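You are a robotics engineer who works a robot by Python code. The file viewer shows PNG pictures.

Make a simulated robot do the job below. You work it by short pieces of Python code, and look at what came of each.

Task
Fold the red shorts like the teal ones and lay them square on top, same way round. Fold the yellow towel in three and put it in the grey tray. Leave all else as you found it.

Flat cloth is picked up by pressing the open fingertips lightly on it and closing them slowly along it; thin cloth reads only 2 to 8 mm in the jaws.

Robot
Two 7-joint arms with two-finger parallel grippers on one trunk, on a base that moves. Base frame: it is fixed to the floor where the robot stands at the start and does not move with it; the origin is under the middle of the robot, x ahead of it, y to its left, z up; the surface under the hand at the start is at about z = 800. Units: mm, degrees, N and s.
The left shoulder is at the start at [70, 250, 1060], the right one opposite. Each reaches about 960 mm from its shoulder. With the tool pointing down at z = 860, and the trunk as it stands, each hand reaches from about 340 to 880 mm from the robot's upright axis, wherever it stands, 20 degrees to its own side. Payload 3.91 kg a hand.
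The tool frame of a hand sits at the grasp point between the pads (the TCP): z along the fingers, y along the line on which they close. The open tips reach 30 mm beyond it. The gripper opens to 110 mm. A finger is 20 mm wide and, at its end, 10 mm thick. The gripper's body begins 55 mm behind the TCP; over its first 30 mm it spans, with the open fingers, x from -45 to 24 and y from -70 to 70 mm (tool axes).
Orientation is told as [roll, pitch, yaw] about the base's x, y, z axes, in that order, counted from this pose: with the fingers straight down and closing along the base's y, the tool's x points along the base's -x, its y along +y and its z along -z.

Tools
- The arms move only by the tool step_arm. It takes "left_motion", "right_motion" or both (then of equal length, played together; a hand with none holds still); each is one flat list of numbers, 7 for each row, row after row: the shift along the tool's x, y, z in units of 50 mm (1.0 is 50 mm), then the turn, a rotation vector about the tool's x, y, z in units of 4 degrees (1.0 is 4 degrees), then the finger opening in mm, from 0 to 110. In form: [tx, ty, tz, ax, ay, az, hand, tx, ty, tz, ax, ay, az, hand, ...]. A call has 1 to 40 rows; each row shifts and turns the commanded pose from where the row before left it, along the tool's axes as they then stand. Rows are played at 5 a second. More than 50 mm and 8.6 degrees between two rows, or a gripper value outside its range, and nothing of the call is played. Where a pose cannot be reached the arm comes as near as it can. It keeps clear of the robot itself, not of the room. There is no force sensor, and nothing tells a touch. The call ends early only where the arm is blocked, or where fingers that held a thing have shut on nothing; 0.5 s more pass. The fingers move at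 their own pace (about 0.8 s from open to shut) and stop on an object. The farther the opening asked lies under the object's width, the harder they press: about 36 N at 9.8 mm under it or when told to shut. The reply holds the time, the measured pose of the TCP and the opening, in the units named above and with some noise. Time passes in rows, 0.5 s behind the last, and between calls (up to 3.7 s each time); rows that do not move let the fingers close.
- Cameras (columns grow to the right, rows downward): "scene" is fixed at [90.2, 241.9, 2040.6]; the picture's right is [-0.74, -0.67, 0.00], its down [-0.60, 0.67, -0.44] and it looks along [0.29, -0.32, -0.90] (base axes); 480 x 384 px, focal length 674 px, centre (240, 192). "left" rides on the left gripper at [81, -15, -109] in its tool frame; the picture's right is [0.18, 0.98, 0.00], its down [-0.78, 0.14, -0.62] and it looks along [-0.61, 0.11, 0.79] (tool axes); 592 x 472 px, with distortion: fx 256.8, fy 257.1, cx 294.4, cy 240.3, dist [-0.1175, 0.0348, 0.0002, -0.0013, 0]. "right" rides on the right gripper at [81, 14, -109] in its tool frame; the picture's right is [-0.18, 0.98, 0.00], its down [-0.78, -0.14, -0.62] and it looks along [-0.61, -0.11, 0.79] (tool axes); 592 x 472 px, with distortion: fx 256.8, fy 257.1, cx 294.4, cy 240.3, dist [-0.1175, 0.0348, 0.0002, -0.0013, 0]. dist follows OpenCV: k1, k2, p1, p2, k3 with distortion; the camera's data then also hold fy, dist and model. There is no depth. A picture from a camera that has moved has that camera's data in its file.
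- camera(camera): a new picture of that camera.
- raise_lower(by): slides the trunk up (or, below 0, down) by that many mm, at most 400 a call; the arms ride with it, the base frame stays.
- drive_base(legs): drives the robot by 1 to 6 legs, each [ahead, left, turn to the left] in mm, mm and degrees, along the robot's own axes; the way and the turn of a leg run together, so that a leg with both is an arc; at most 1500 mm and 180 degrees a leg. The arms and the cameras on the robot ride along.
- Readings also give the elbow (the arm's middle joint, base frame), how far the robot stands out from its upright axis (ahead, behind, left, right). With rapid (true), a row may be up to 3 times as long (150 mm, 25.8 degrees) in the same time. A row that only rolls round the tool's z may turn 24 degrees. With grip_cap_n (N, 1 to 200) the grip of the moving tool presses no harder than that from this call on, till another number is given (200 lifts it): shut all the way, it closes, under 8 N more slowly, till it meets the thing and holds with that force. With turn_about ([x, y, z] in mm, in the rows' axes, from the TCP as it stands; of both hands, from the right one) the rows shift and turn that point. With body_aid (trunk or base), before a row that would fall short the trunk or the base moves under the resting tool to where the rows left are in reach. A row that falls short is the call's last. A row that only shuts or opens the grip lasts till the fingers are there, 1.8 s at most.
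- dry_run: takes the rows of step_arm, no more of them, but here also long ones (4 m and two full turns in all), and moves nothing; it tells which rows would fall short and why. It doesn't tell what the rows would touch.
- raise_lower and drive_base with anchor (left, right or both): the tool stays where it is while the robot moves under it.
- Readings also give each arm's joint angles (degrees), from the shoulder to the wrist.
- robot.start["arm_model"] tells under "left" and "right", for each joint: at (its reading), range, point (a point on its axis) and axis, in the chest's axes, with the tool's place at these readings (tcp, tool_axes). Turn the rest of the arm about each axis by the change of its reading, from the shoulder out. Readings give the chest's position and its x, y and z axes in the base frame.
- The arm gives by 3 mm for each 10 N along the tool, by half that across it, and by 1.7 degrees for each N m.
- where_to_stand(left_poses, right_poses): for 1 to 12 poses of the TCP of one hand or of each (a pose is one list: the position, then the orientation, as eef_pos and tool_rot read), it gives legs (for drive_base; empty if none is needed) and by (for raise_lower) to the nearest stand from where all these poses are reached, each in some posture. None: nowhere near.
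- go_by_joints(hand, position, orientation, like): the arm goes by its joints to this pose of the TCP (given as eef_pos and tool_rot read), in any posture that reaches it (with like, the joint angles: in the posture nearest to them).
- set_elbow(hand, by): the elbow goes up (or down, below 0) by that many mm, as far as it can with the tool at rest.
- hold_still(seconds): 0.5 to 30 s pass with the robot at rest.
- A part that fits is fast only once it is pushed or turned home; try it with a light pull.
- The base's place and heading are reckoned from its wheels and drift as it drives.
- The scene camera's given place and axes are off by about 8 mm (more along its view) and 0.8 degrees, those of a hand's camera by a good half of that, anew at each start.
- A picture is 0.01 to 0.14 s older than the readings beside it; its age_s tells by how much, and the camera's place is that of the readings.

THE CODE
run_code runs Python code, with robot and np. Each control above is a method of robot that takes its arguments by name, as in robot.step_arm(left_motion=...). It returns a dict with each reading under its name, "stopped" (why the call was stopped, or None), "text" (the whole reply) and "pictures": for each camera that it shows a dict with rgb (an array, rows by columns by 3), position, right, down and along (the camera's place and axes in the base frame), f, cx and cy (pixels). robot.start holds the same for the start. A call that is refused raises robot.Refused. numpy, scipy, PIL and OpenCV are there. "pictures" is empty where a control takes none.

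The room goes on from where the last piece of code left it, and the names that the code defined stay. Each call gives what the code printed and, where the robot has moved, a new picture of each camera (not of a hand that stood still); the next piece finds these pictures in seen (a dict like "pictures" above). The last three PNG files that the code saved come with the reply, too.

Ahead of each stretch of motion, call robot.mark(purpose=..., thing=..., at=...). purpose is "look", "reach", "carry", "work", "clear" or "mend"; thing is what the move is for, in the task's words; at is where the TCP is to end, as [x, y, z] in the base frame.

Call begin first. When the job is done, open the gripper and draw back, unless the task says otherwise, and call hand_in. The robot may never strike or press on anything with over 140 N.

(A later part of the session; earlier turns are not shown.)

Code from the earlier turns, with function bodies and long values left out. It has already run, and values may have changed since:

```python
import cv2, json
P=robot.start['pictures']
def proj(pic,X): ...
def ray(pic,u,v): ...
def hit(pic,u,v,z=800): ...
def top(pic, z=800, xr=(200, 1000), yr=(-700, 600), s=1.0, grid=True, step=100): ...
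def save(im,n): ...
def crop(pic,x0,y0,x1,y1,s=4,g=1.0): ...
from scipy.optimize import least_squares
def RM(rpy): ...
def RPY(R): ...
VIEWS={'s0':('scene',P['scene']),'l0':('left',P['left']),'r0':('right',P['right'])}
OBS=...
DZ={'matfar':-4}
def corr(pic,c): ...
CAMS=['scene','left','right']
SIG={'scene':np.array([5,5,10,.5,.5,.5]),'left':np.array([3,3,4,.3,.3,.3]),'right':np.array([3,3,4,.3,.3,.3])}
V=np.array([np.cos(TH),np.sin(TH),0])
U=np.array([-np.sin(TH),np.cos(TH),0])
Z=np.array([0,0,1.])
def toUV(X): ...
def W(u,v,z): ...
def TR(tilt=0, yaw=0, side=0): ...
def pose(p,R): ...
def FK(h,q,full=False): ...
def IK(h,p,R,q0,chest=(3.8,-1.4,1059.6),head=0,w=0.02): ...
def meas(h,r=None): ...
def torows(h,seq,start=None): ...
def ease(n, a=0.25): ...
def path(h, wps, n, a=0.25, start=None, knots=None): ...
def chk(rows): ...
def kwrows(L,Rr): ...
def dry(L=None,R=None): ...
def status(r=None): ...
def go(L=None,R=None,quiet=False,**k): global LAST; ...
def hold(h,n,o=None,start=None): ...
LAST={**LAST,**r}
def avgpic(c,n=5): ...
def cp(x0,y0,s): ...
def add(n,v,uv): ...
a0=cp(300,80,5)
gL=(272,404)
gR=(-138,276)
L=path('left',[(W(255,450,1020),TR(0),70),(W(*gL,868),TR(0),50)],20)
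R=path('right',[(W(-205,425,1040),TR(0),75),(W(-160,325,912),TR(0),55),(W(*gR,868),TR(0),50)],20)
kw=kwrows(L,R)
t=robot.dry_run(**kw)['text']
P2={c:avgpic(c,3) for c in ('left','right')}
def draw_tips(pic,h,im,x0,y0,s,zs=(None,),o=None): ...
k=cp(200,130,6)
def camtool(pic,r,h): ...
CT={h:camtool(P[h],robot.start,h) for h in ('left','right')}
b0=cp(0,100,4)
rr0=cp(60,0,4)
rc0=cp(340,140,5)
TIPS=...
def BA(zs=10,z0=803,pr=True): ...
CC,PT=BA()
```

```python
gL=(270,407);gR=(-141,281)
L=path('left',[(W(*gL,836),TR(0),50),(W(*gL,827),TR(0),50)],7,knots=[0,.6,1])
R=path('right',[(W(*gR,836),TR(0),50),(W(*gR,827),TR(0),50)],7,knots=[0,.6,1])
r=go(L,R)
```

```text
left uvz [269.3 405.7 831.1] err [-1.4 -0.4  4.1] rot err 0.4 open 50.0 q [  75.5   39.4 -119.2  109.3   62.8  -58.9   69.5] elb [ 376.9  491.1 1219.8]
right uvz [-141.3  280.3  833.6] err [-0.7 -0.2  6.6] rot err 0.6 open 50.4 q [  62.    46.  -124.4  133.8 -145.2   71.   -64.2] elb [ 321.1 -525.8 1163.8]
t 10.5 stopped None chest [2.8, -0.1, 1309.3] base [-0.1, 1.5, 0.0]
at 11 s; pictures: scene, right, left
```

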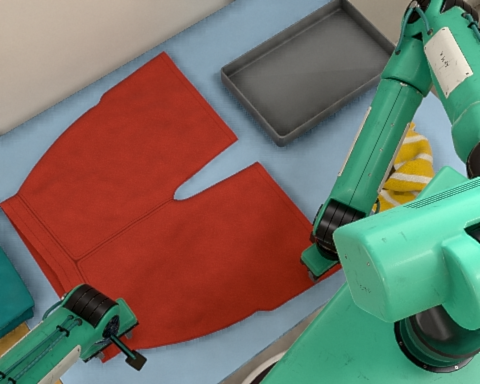

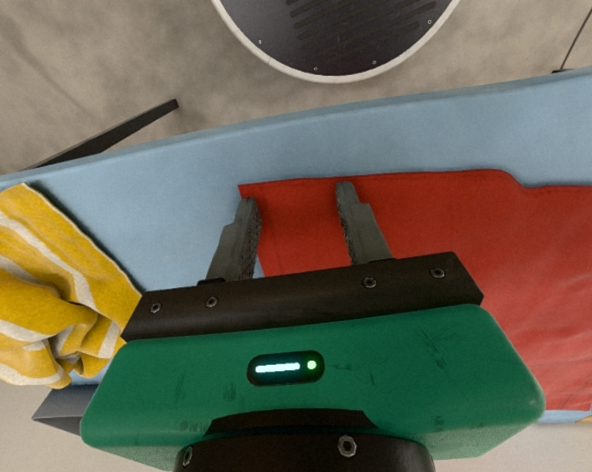

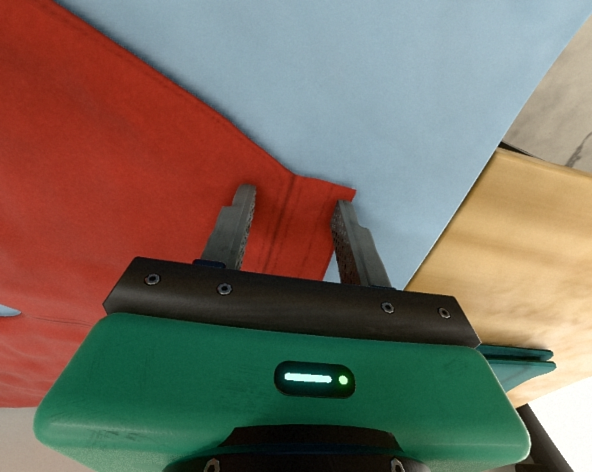

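```python
L=hold('left',9,0);R=hold('right',9,0)
R=[(p+Z*min(1.5,0.5*(i+1)),Rm,o) for i,(p,Rm,o) in enumerate(R)]
L+=[L[-1]];R+=[R[-1]]
r=go(L,R)
for h,n in (('left','a.png'),('right','b.png')): save(crop(r['pictures'][h] if h in r['pictures'] else robot.camera(camera=h)['pictures'][h],200,130,400,300,4,0.8),n)
```

```text
left uvz [268.5 406.5 831.2] err [-0.8 -1.4  4.2] rot err 0.4 open 3.2 q [  75.5   39.4 -119.1  109.2   63.2  -58.8   68.9] elb [ 376.8  489.9 1220. ]
right uvz [-140.6  281.4  833.6] err [0.5 0.3 5.1] rot err 0.3 open 4.0 q [  62.    46.2 -124.3  133.9 -145.4   70.6  -64.4] elb [ 320.  -527.  1163.9]
t 19.5 stopped None chest [3.2, -0.2, 1309.2] base [-0.1, 1.5, 0.0]
at 20 s; pictures: scene, right, left, a.png, b.png
```

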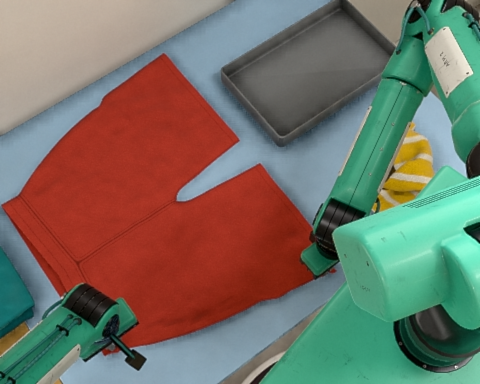

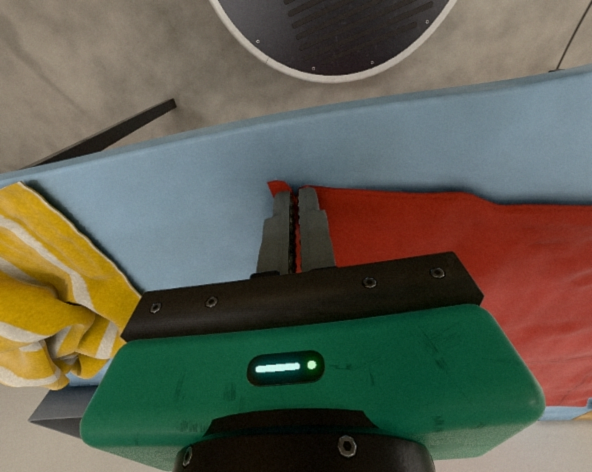

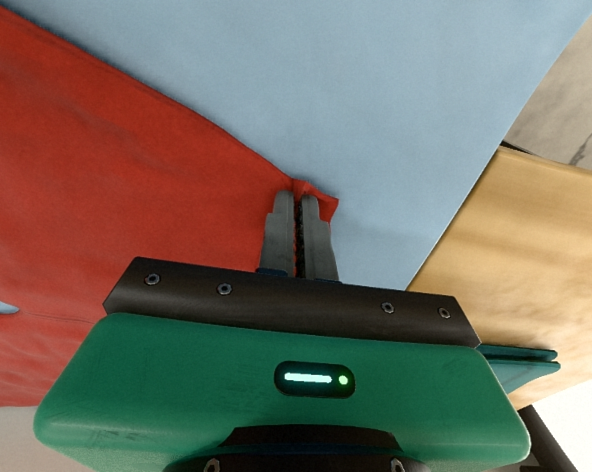

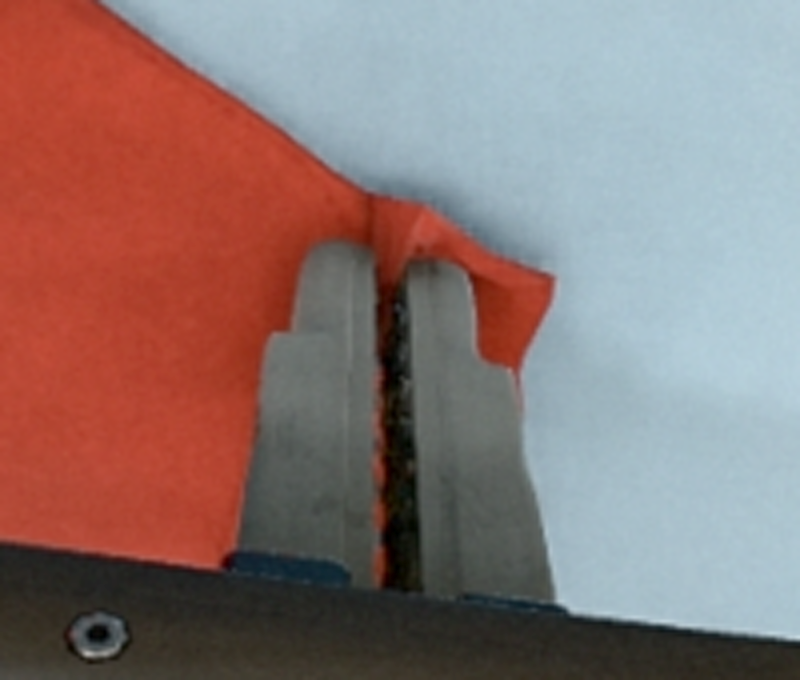

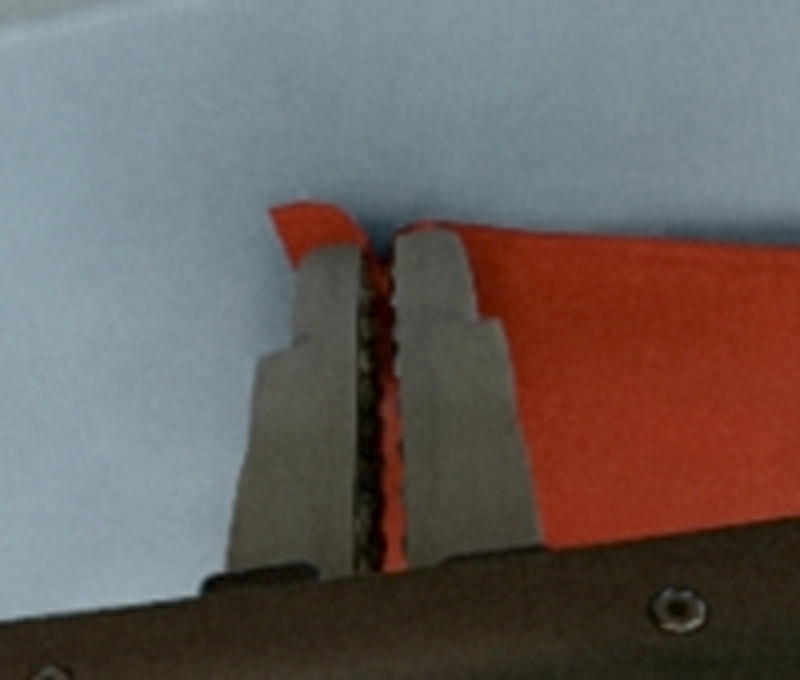

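```python
S=corr(seen['scene'],CC['scene'])
def uvz(X): return np.r_[toUV(X),X[2]]
for nm,h,uv in [('waist corner','left',(338,199)),('seam','left',(293,178)),('hem corner','right',(268,182))]:
    print(nm,uvz(hit(corr(seen[h],CC[h]),*uv,z=803)))
def tipW(u,v,ztip,R): return W(u,v,ztip)-R[:,2]*30
vc=581
def arc(u0,u1,r,tiltend,ths,z0):
    out=[]
    for th in ths:
        f=np.interp(th,[0,20,45,90,135,160,180],[1,.85,.83,.93,.93,.96,1.0])
        tl=np.interp(th,[0,90,165,180],[0,0,tiltend,tiltend]);Rm=TR(tl)
        u=np.interp(th,[0,40,180],[u0,u1,u1]);t=np.radians(th)
        out.append((tipW(u,vc-r*f*np.cos(t),z0+r*f*np.sin(t)+12*th/180,Rm),Rm,0))
    return out
ths=[10,20,32,45,60,75,90,105,120,135,150,160]
wl=arc(270,265,174,14,ths,801);wr=arc(-141,-137,300,20,ths,802)
kn=np.array([0]+ths)/ths[-1]
L=path('left',wl,30,knots=kn,a=0.2);R=path('right',wr,30,knots=kn,a=0.2)
L2=L+arc(270,265,174,14,[170,180],801);R2=R+arc(-141,-137,300,20,[170,180],802)
dry(L2,R2)
```

```text
waist corner [293.6 395.9 803. ]
seam [263.9 387.3 803. ]
hem corner [-154.9  264.2  803. ]
{'left_motion': (32, np.float64(29.6), np.float64(1.2)), 'right_motion': (32, np.float64(51.5), np.float64(1.7))}
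every row is in reach
at 20 s; pictures: scene
```

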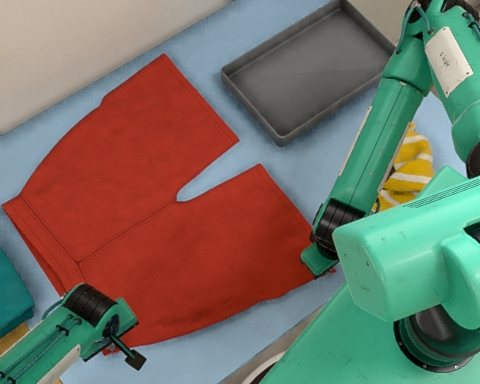

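```python
robot.mark(purpose="work",thing="red shorts",at=[float(x) for x in R2[-1][0]])
r=go(L,R)
```

```text
left uvz [263.2 730.8 900.5] err [-0.7 -1.7  2.5] rot err 0.3 open 3.2 q [  79.2   15.7 -106.9   56.6   84.   -56.2   34.5] elb [ 451.9  340.  1229.2]
right uvz [-136.7  841.9  942.7] err [-0.1  0.3  3.1] rot err 0.1 open 4.0 q [  81.8   30.8 -105.    59.5 -100.9   56.1 -133. ] elb [ 419.1 -437.9 1252.9]
t 26.0 stopped None chest [6.8, -0.8, 1307.5] base [-0.1, 1.5, 0.0]
at 26 s; pictures: scene, right, left
```

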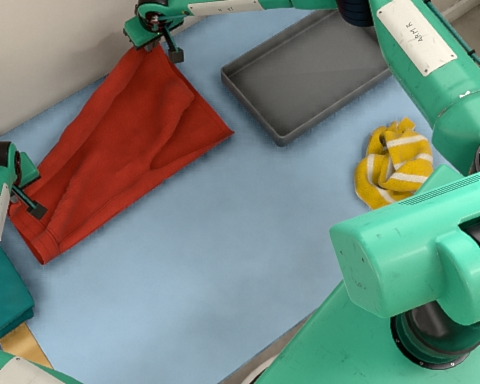

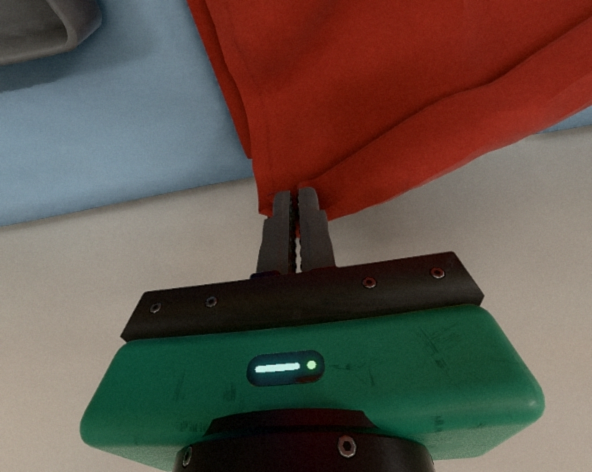

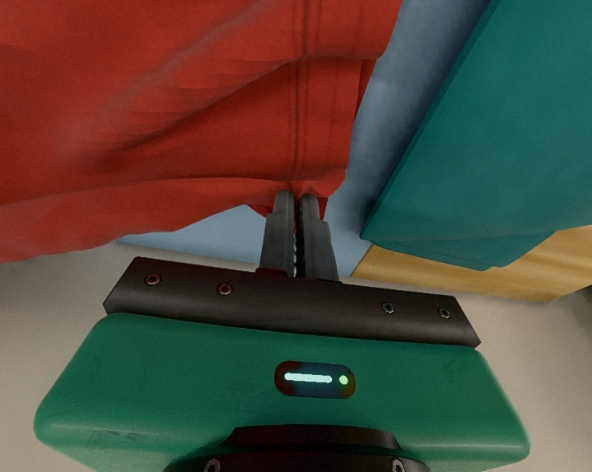

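```python
def topuv(pic,z=802,ur=(-300,700),vr=(180,950),s=1.3,step=50):
    # up=+v, left=+u
    Wd=int((ur[1]-ur[0])*s);H=int((vr[1]-vr[0])*s)
    uu=ur[1]-np.arange(Wd)/s;vv=vr[1]-np.arange(H)/s
    X=uu[None,:,None]*U+vv[:,None,None]*V+z*Z
    uv=proj(pic,X).astype(np.float32)
    im=cv2.remap(np.ascontiguousarray(pic['rgb']),uv[...,0],uv[...,1],cv2.INTER_CUBIC)
    im=(255*(im/255.)**0.75).astype(np.uint8)
    ov=im.copy()
    vs=range(int(np.ceil(vr[0]/step)*step),int(vr[1])+1,step);us=range(int(np.ceil(ur[0]/step)*step),int(ur[1])+1,step)
    for x in vs: cv2.line(ov,(0,int((vr[1]-x)*s)),(Wd,int((vr[1]-x)*s)),(255,255,255),1)
    for y in us: cv2.line(ov,(int((ur[1]-y)*s),0),(int((ur[1]-y)*s),H),(255,255,255),1)
    im=cv2.addWeighted(im,0.75,ov,0.25,0)
    for x in vs: cv2.putText(im,str(x),(2,int((vr[1]-x)*s)-2),0,0.4,(255,255,0),1)
    for y in us: cv2.putText(im,str(y),(int((ur[1]-y)*s)+2,H-4),0,0.4,(255,255,0),1)
    return im
def cpic(c,n=3): return corr(avgpic(c,n),CC[c])
Q={c:cpic(c) for c in CAMS}
save(topuv(Q['scene'],ur=(-260,400),vr=(500,950),s=2),'a.png')
save(crop(Q['left'],180,0,460,300,4,0.7),'b.png');save(crop(Q['right'],150,0,430,300,4,0.7),'c.png')
```

```text
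at 26 s; pictures: a.png, b.png, c.png
```

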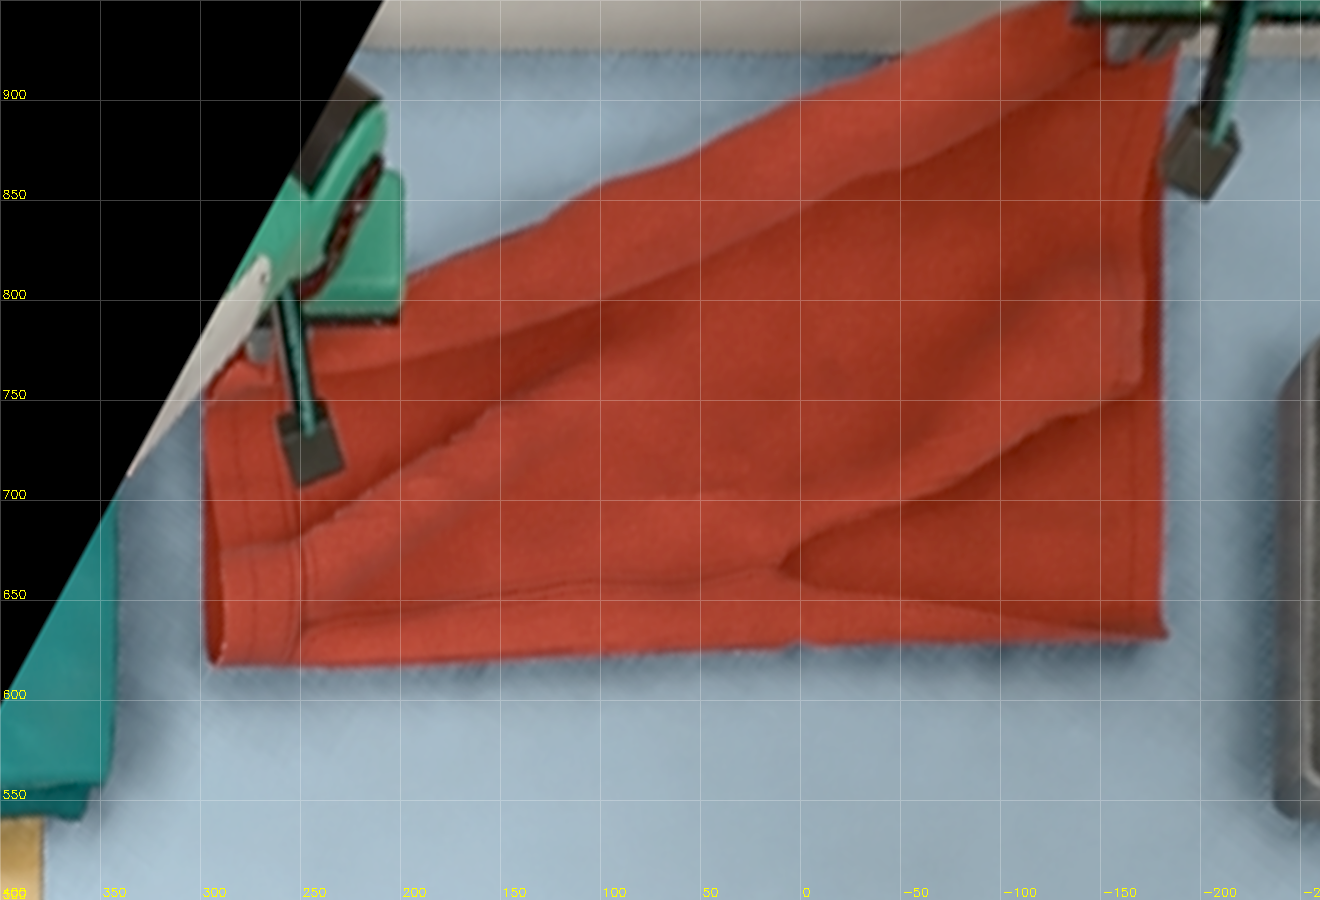

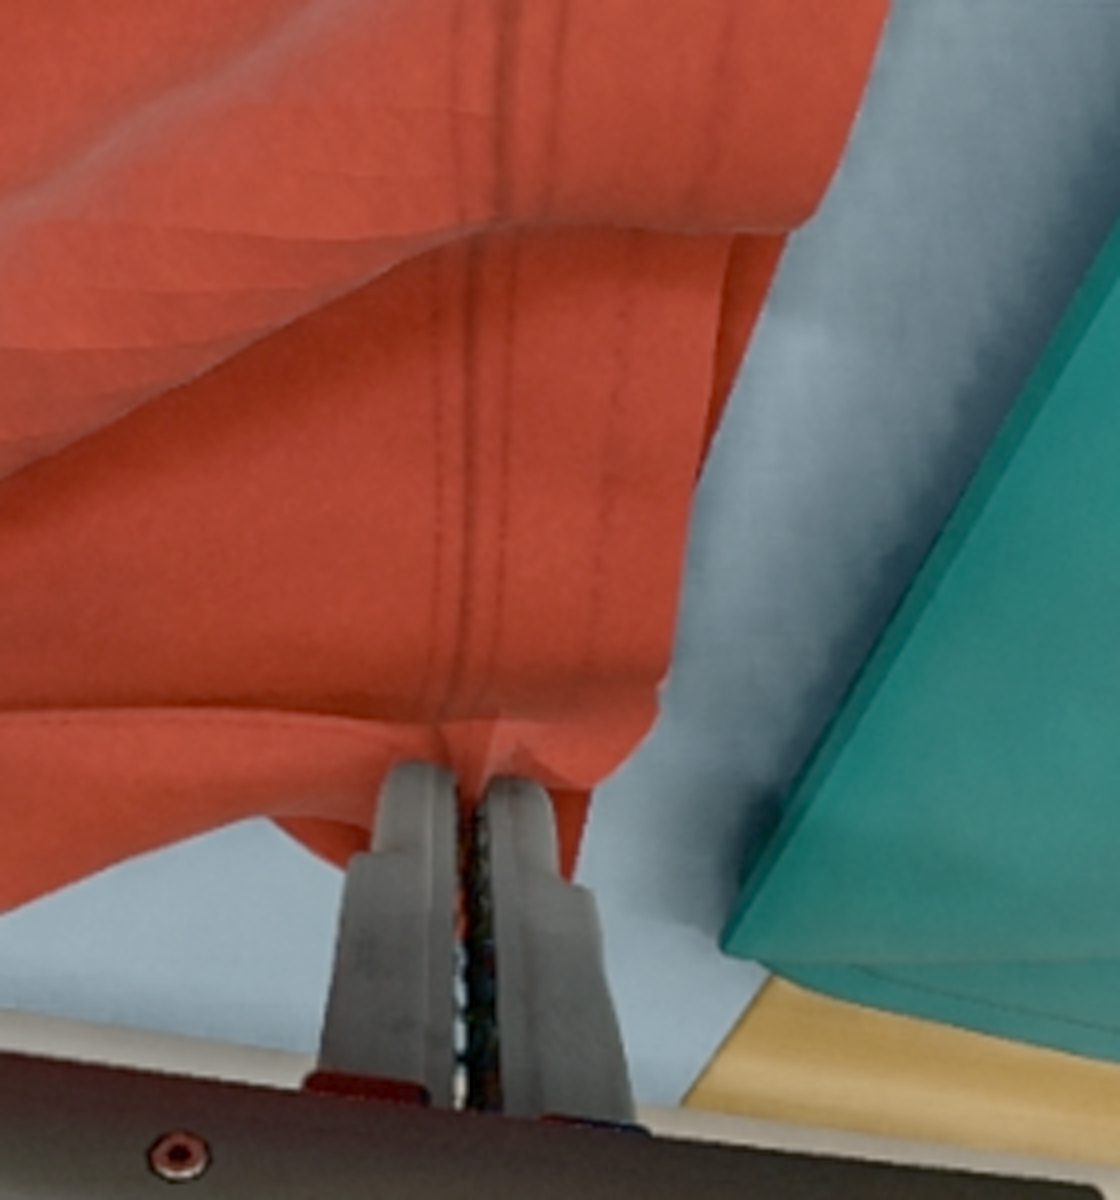

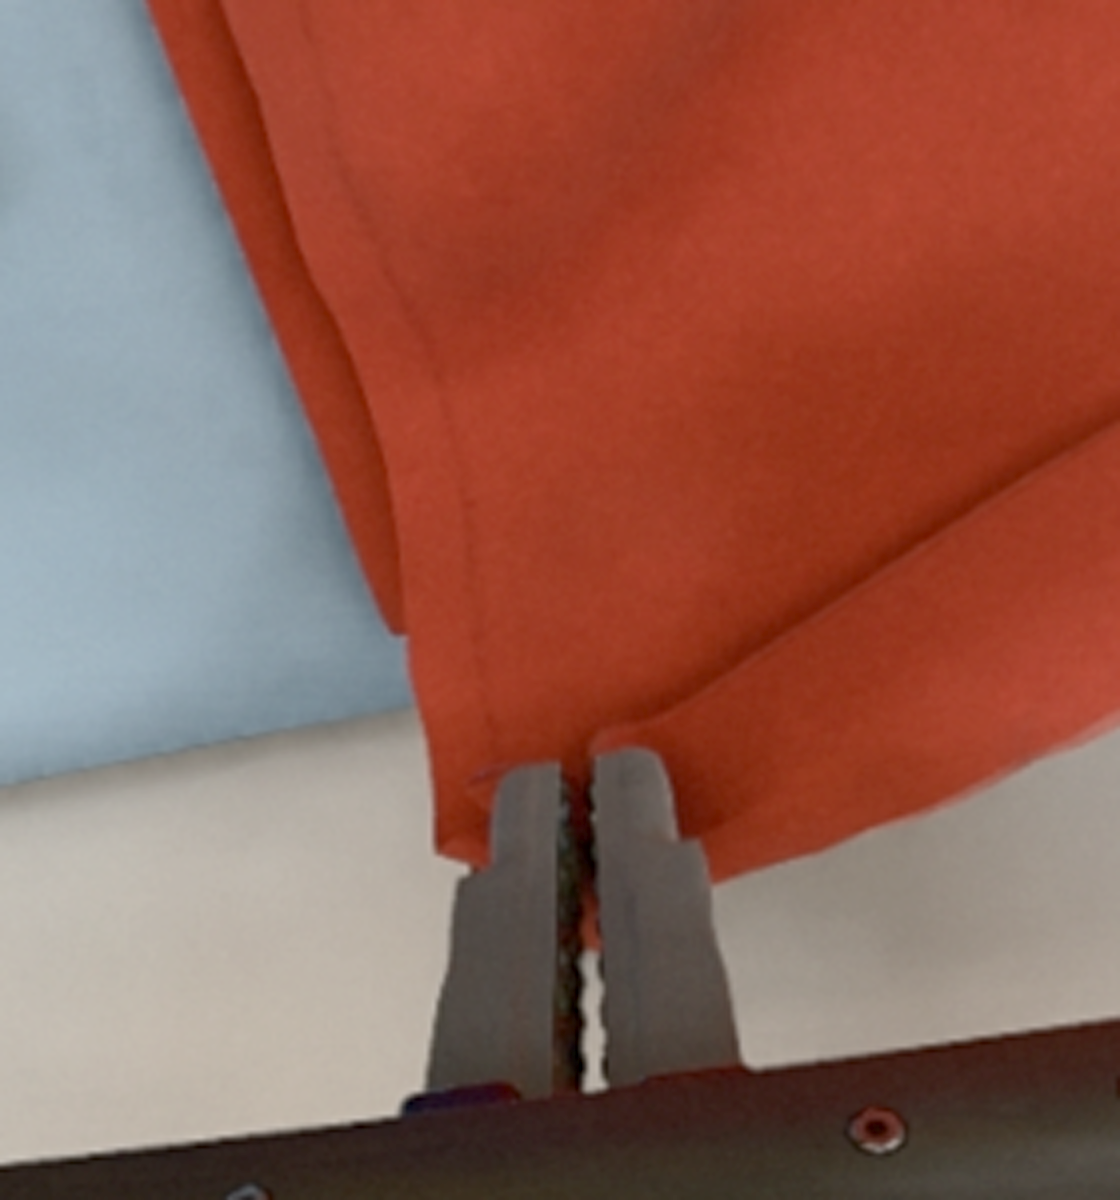

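```python
def tw(u,v,zt,tilt=0,yaw=0,o=0,side=0):
    Rm=TR(tilt,yaw,side);return (tipW(u,v,zt,Rm),Rm,o)
L=path('left',[tw(262,660,940,0,45),tw(257,572,962,0,90)],18)
R=path('right',[tw(-134,720,1050,0,-45),tw(-129,572,1090,0,-90)],18)
# way down, for the dry run only
L2=L+path('left',[tw(255,760,815,12,90)],10,start=L[-1]);R2=R+path('right',[tw(-127,875,815,22,-90)],10,start=R[-1])
kw=kwrows(L2,R2);t=robot.dry_run(**kw)['text'];print({k:chk(v) for k,v in kwrows(L,R).items()},t)
if 'every row is in reach' in t:
    robot.mark(purpose="mend",thing="red shorts",at=[float(x) for x in R[-1][0]])
    r=go(L,R)
```

```text
{'left_motion': (18, np.float64(14.5), np.float64(6.3)), 'right_motion': (18, np.float64(26.6), np.float64(6.4))} every row is in reach
left uvz [255.2 571.  994.3] err [-1.4 -1.5  2.3] rot err 0.5 open 3.0 q [  88.4   31.4 -106.9   93.    87.1  -71.8  141. ] elb [ 420.9  442.1 1300.1]
right uvz [-128.5  572.6 1121.4] err [0.7 0.4 1.4] rot err 0.1 open 3.9 q [  99.1   51.1 -101.6  112.8  -86.8   83.5  -17.8] elb [ 332.9 -549.  1353.9]
t 30.5 stopped None chest [5.6, -0.6, 1315.3] base [-0.1, 1.5, 0.0]
at 30 s; pictures: scene, right, left
```

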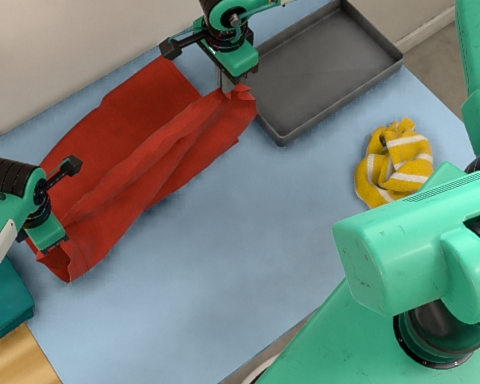

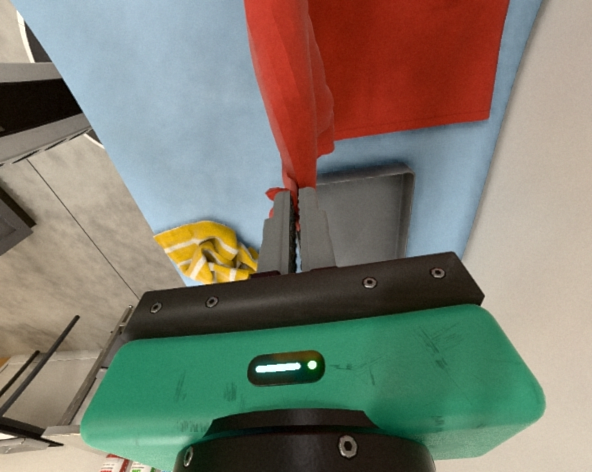

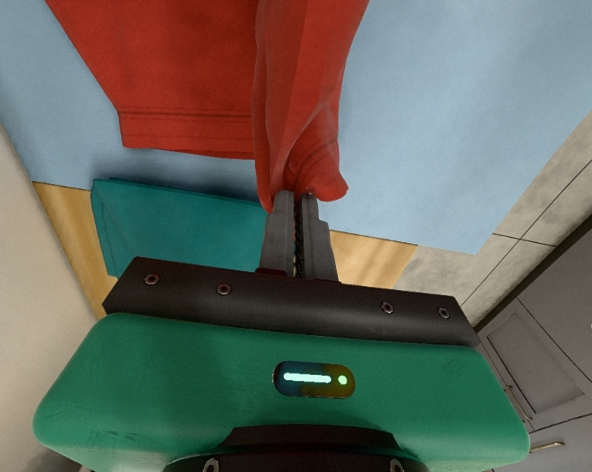

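```python
Q={c:cpic(c) for c in CAMS}
save(crop(Q['scene'],0,30,300,310,5,0.7),'a.png')
save(crop(Q['left'],80,0,400,280,4,0.7),'b.png');save(crop(Q['right'],200,0,540,260,4,0.7),'c.png')
for nm,h,uv in [('waist far','left',(122,148)),('seam far','left',(118,107)),('hem far','right',(489,120))]:
    print(nm,uvz(hit(Q[h],*uv,z=802)))
```

```text
waist far [304.1 780.4 802. ]
seam far [255.6 775.8 802. ]
hem far [-191.8  892.2  802. ]
at 31 s; pictures: a.png, b.png, c.png
```

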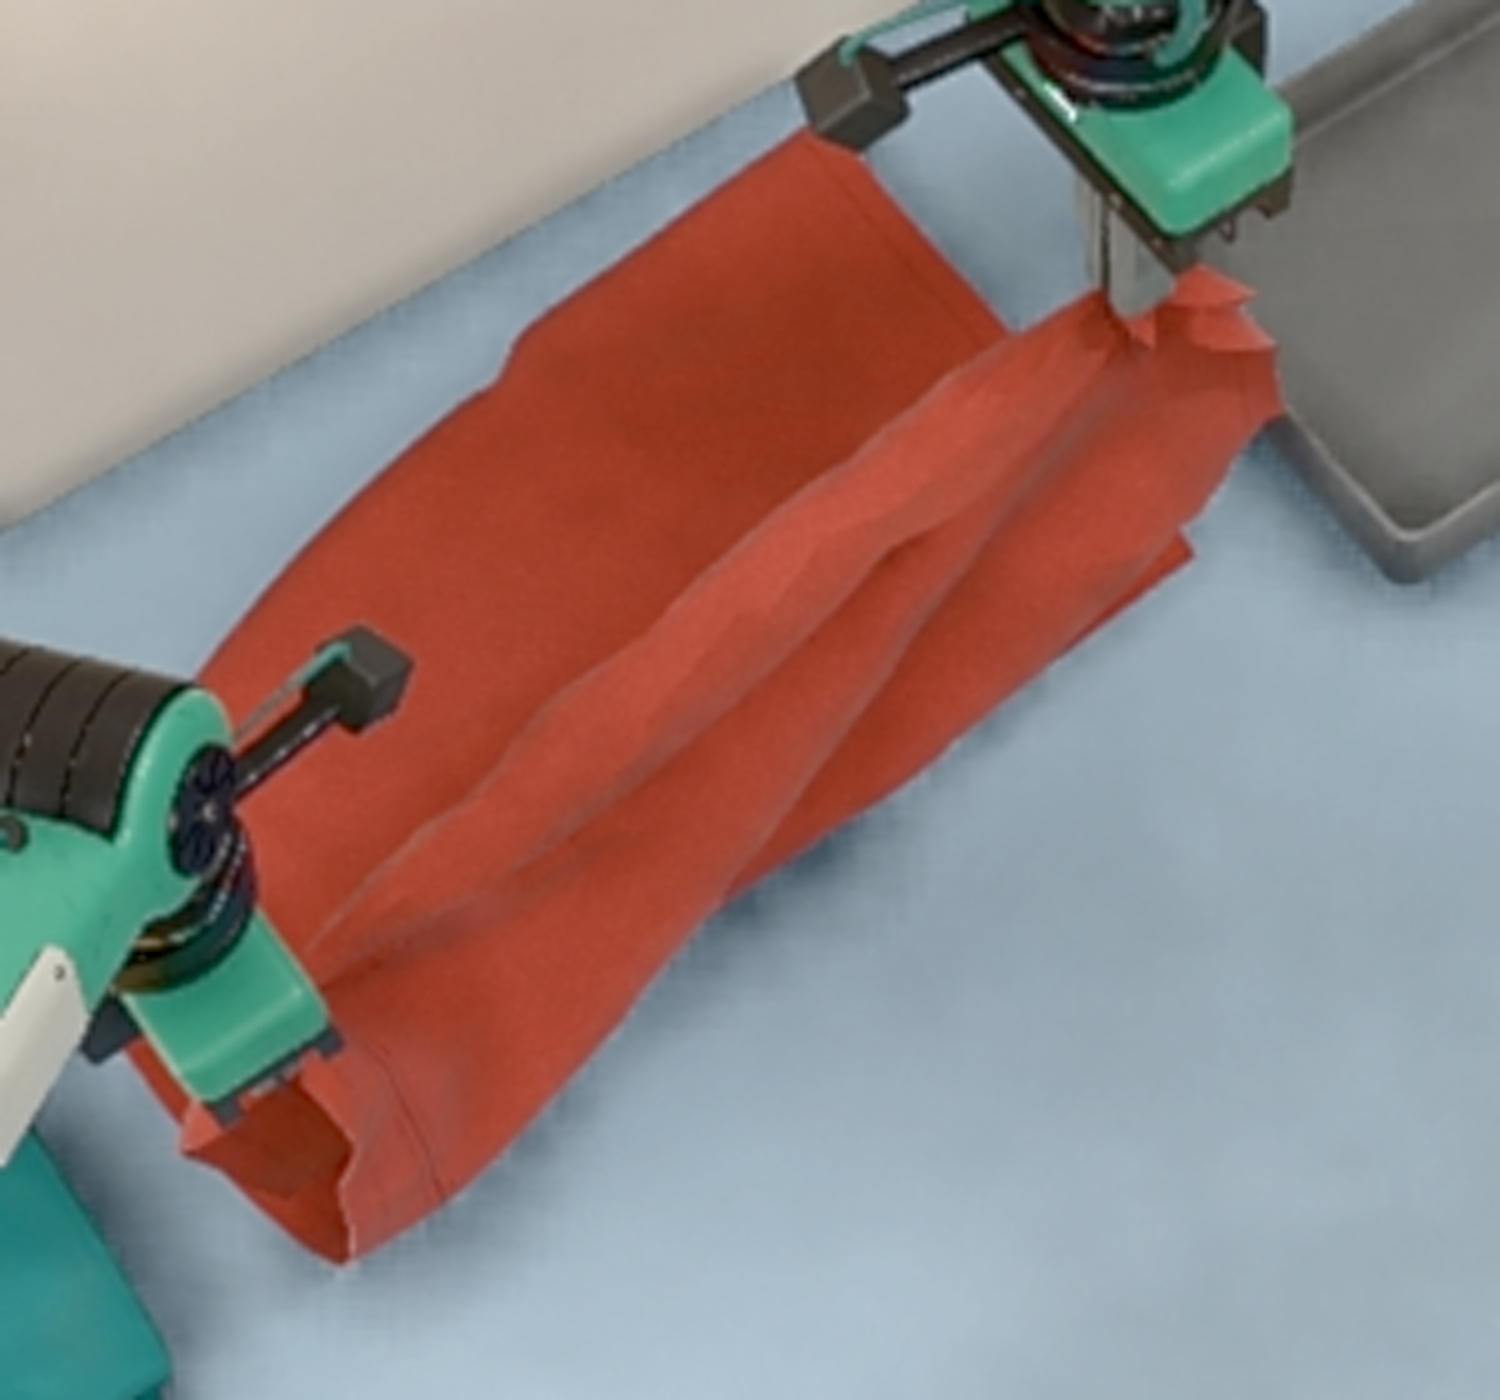

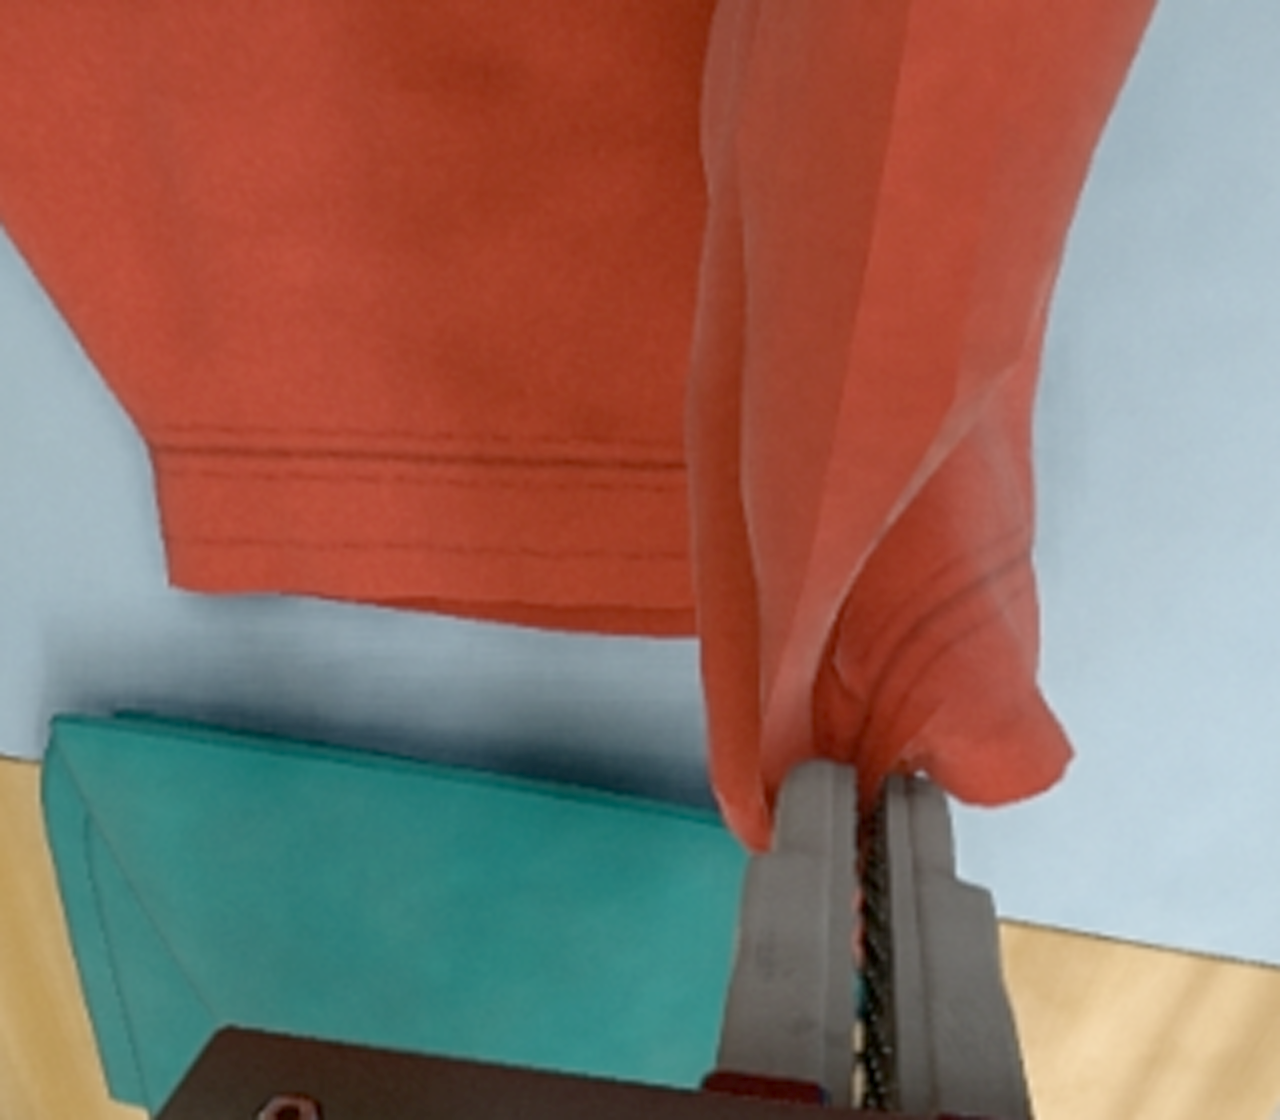

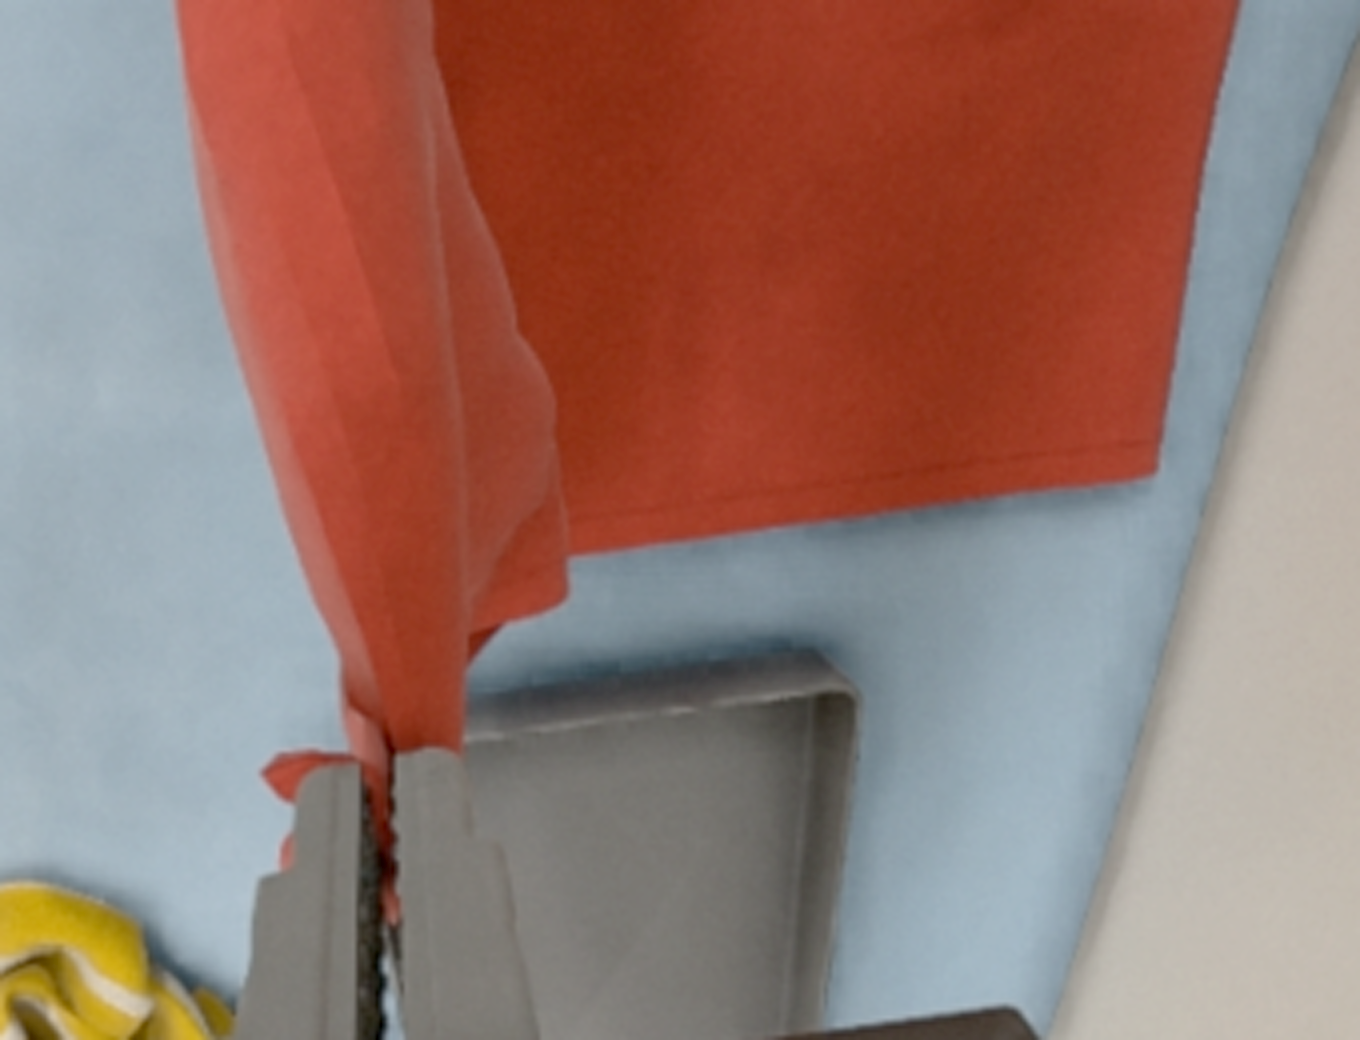

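```python
L=path('left',[tw(257,615,938,0,90),tw(258,712,848,8,90)],16)
R=path('right',[tw(-130,630,1055,2,-90),tw(-133,815,872,17,-90)],16)
robot.mark(purpose="work",thing="red shorts",at=[float(x) for x in tw(-133,868,815,22,-90)[0]])
r=go(L,R)
Q={c:cpic(c) for c in CAMS}
save(topuv(Q['scene'],z=806,ur=(-260,400),vr=(500,950),s=2),'a.png')
save(crop(Q['left'],130,0,520,280,3,0.7),'b.png');save(crop(Q['right'],60,0,450,280,3,0.7),'c.png')
```

```text
left uvz [257.2 707.6 879.7] err [-0.4 -0.7  2. ] rot err 0.1 open 3.0 q [  75.9   15.1 -104.9   55.6   84.   -60.1  123.4] elb [ 448.1  335.  1216. ]
right uvz [-133.6  805.6  903.1] err [-0.7 -0.5  2.4] rot err 0.4 open 4.0 q [  78.    32.1 -105.1   63.9 -104.4   54.7  -38.6] elb [ 410.1 -446.  1238. ]
t 35.1 stopped None chest [6.7, -0.7, 1315.9] base [-0.1, 1.5, 0.0]
at 35 s; pictures: scene, right, left, a.png, b.png, c.png
```

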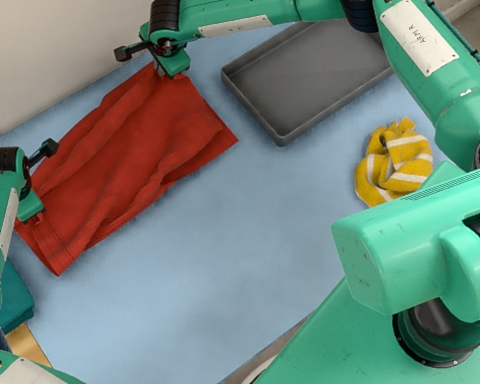

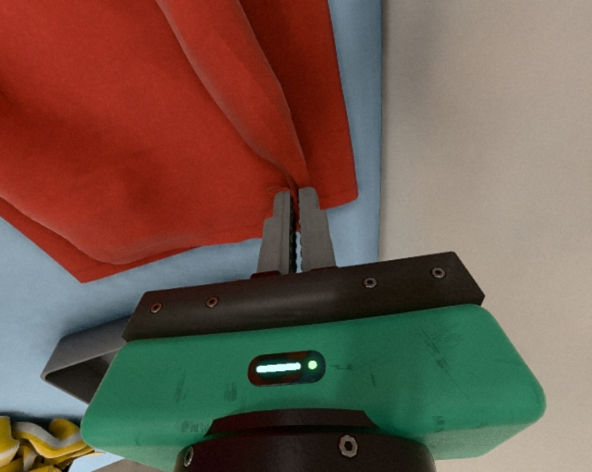

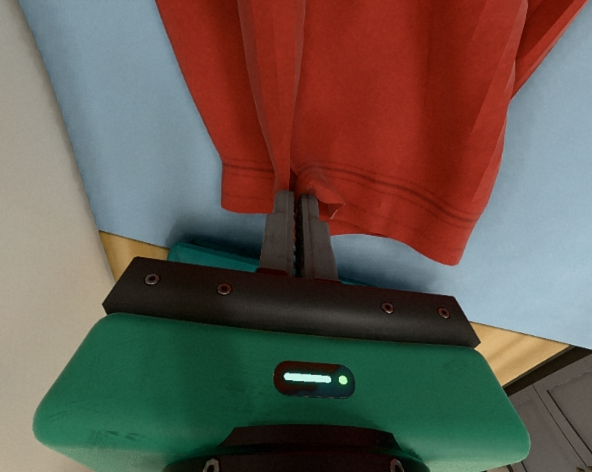

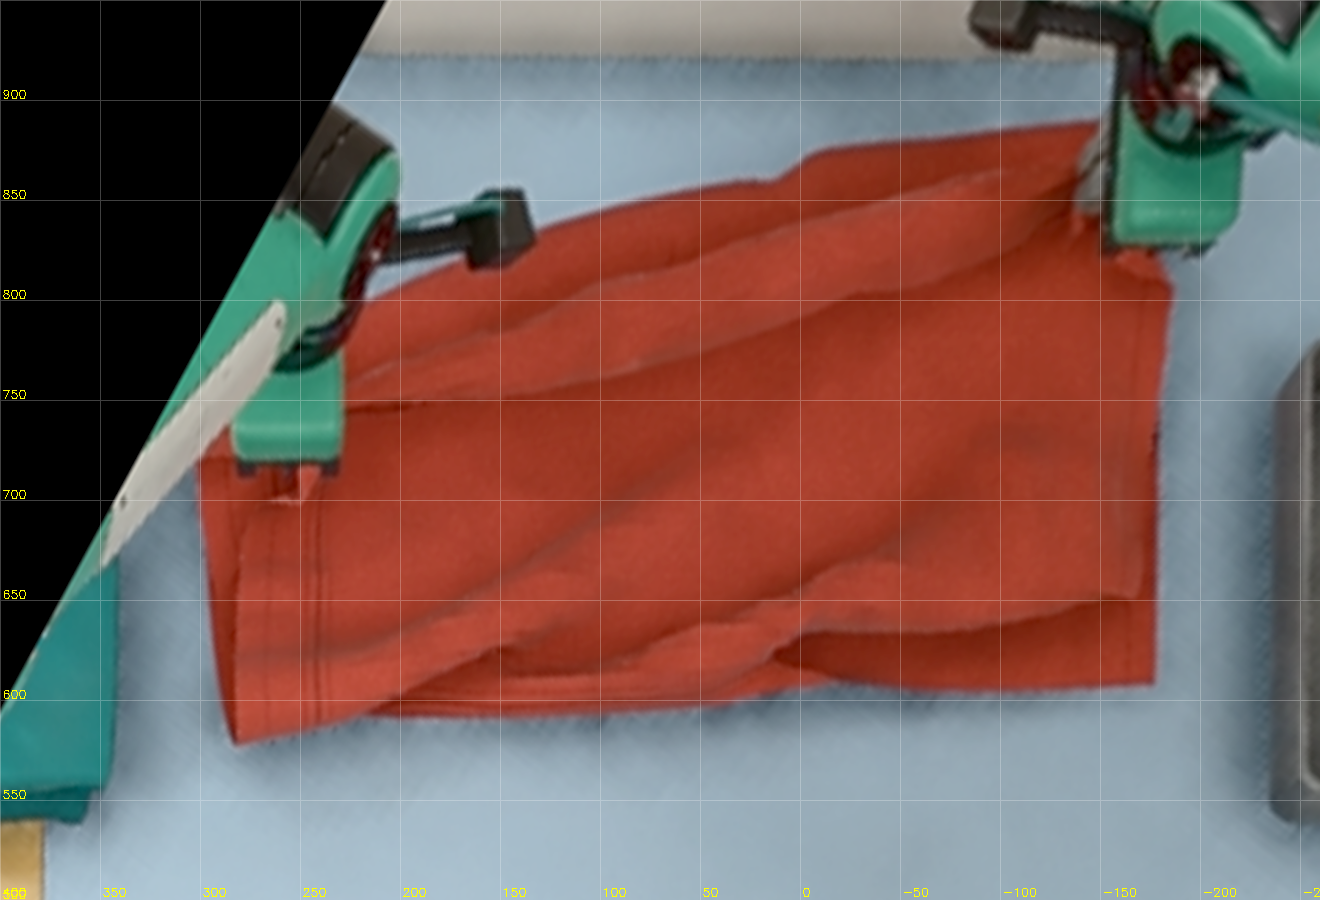

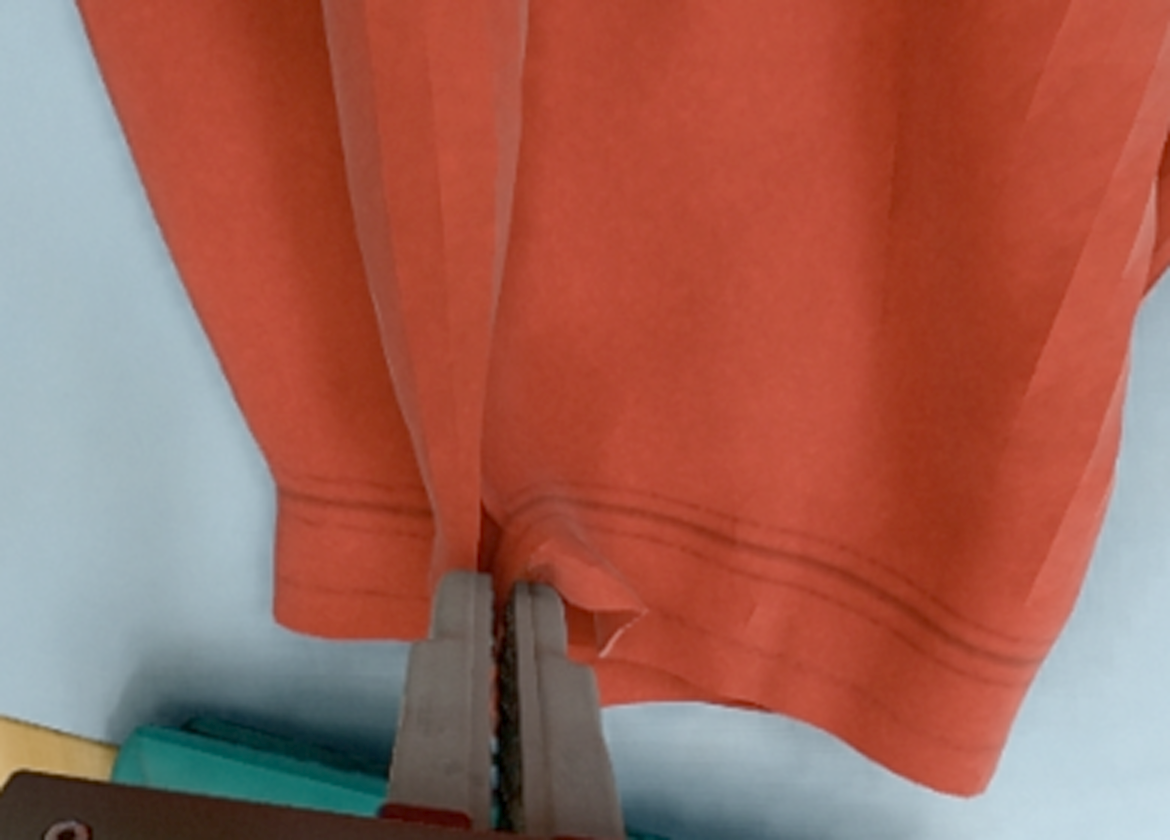

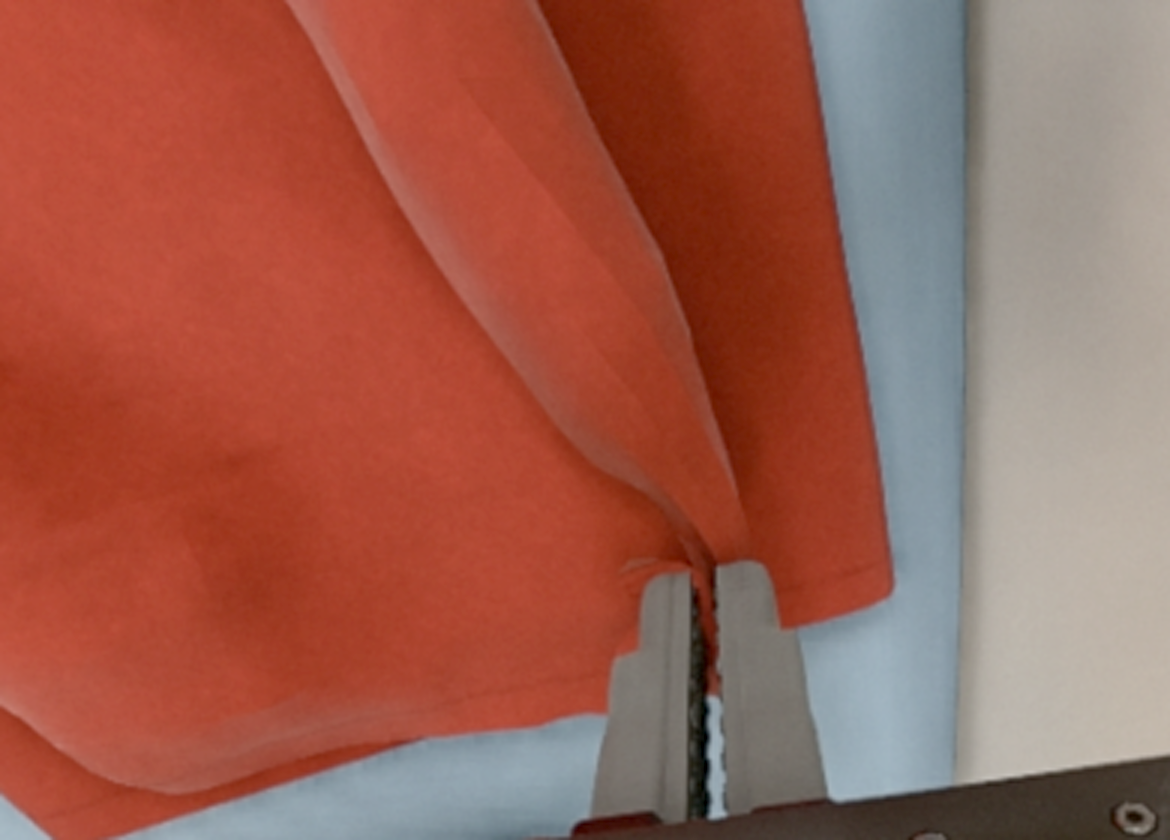

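```python
L=path('left',[tw(264,755,815,10,90)],7);R=path('right',[tw(-138,868,817,22,-90)],7)
L+=hold('left',4,26,start=L[-1]);R+=hold('right',4,22,start=R[-1])
r=go(L,R)
Q={c:cpic(c) for c in CAMS}
save(topuv(Q['scene'],z=806,ur=(-260,400),vr=(500,950),s=2),'a.png')
save(crop(Q['left'],130,0,520,280,3,0.7),'b.png');save(crop(Q['right'],60,0,450,280,3,0.7),'c.png')
```

```text
left uvz [263.3 749.5 847.2] err [-0.4 -0.7  2.7] rot err 0.1 open 26.0 q [  72.2    7.3 -102.6   37.4   86.4  -57.3  112.6] elb [ 449.   282.2 1183. ]
right uvz [-138.6  856.3  847.9] err [-0.6 -0.5  3.1] rot err 0.2 open 22.3 q [  72.2   24.6 -103.6   45.8 -104.    46.   -46.5] elb [ 422.9 -399.  1190.7]
t 38.3 stopped None chest [6.6, -0.8, 1308.6] base [-0.1, 1.5, 0.0]
at 38 s; pictures: scene, right, left, a.png, b.png, c.png
```

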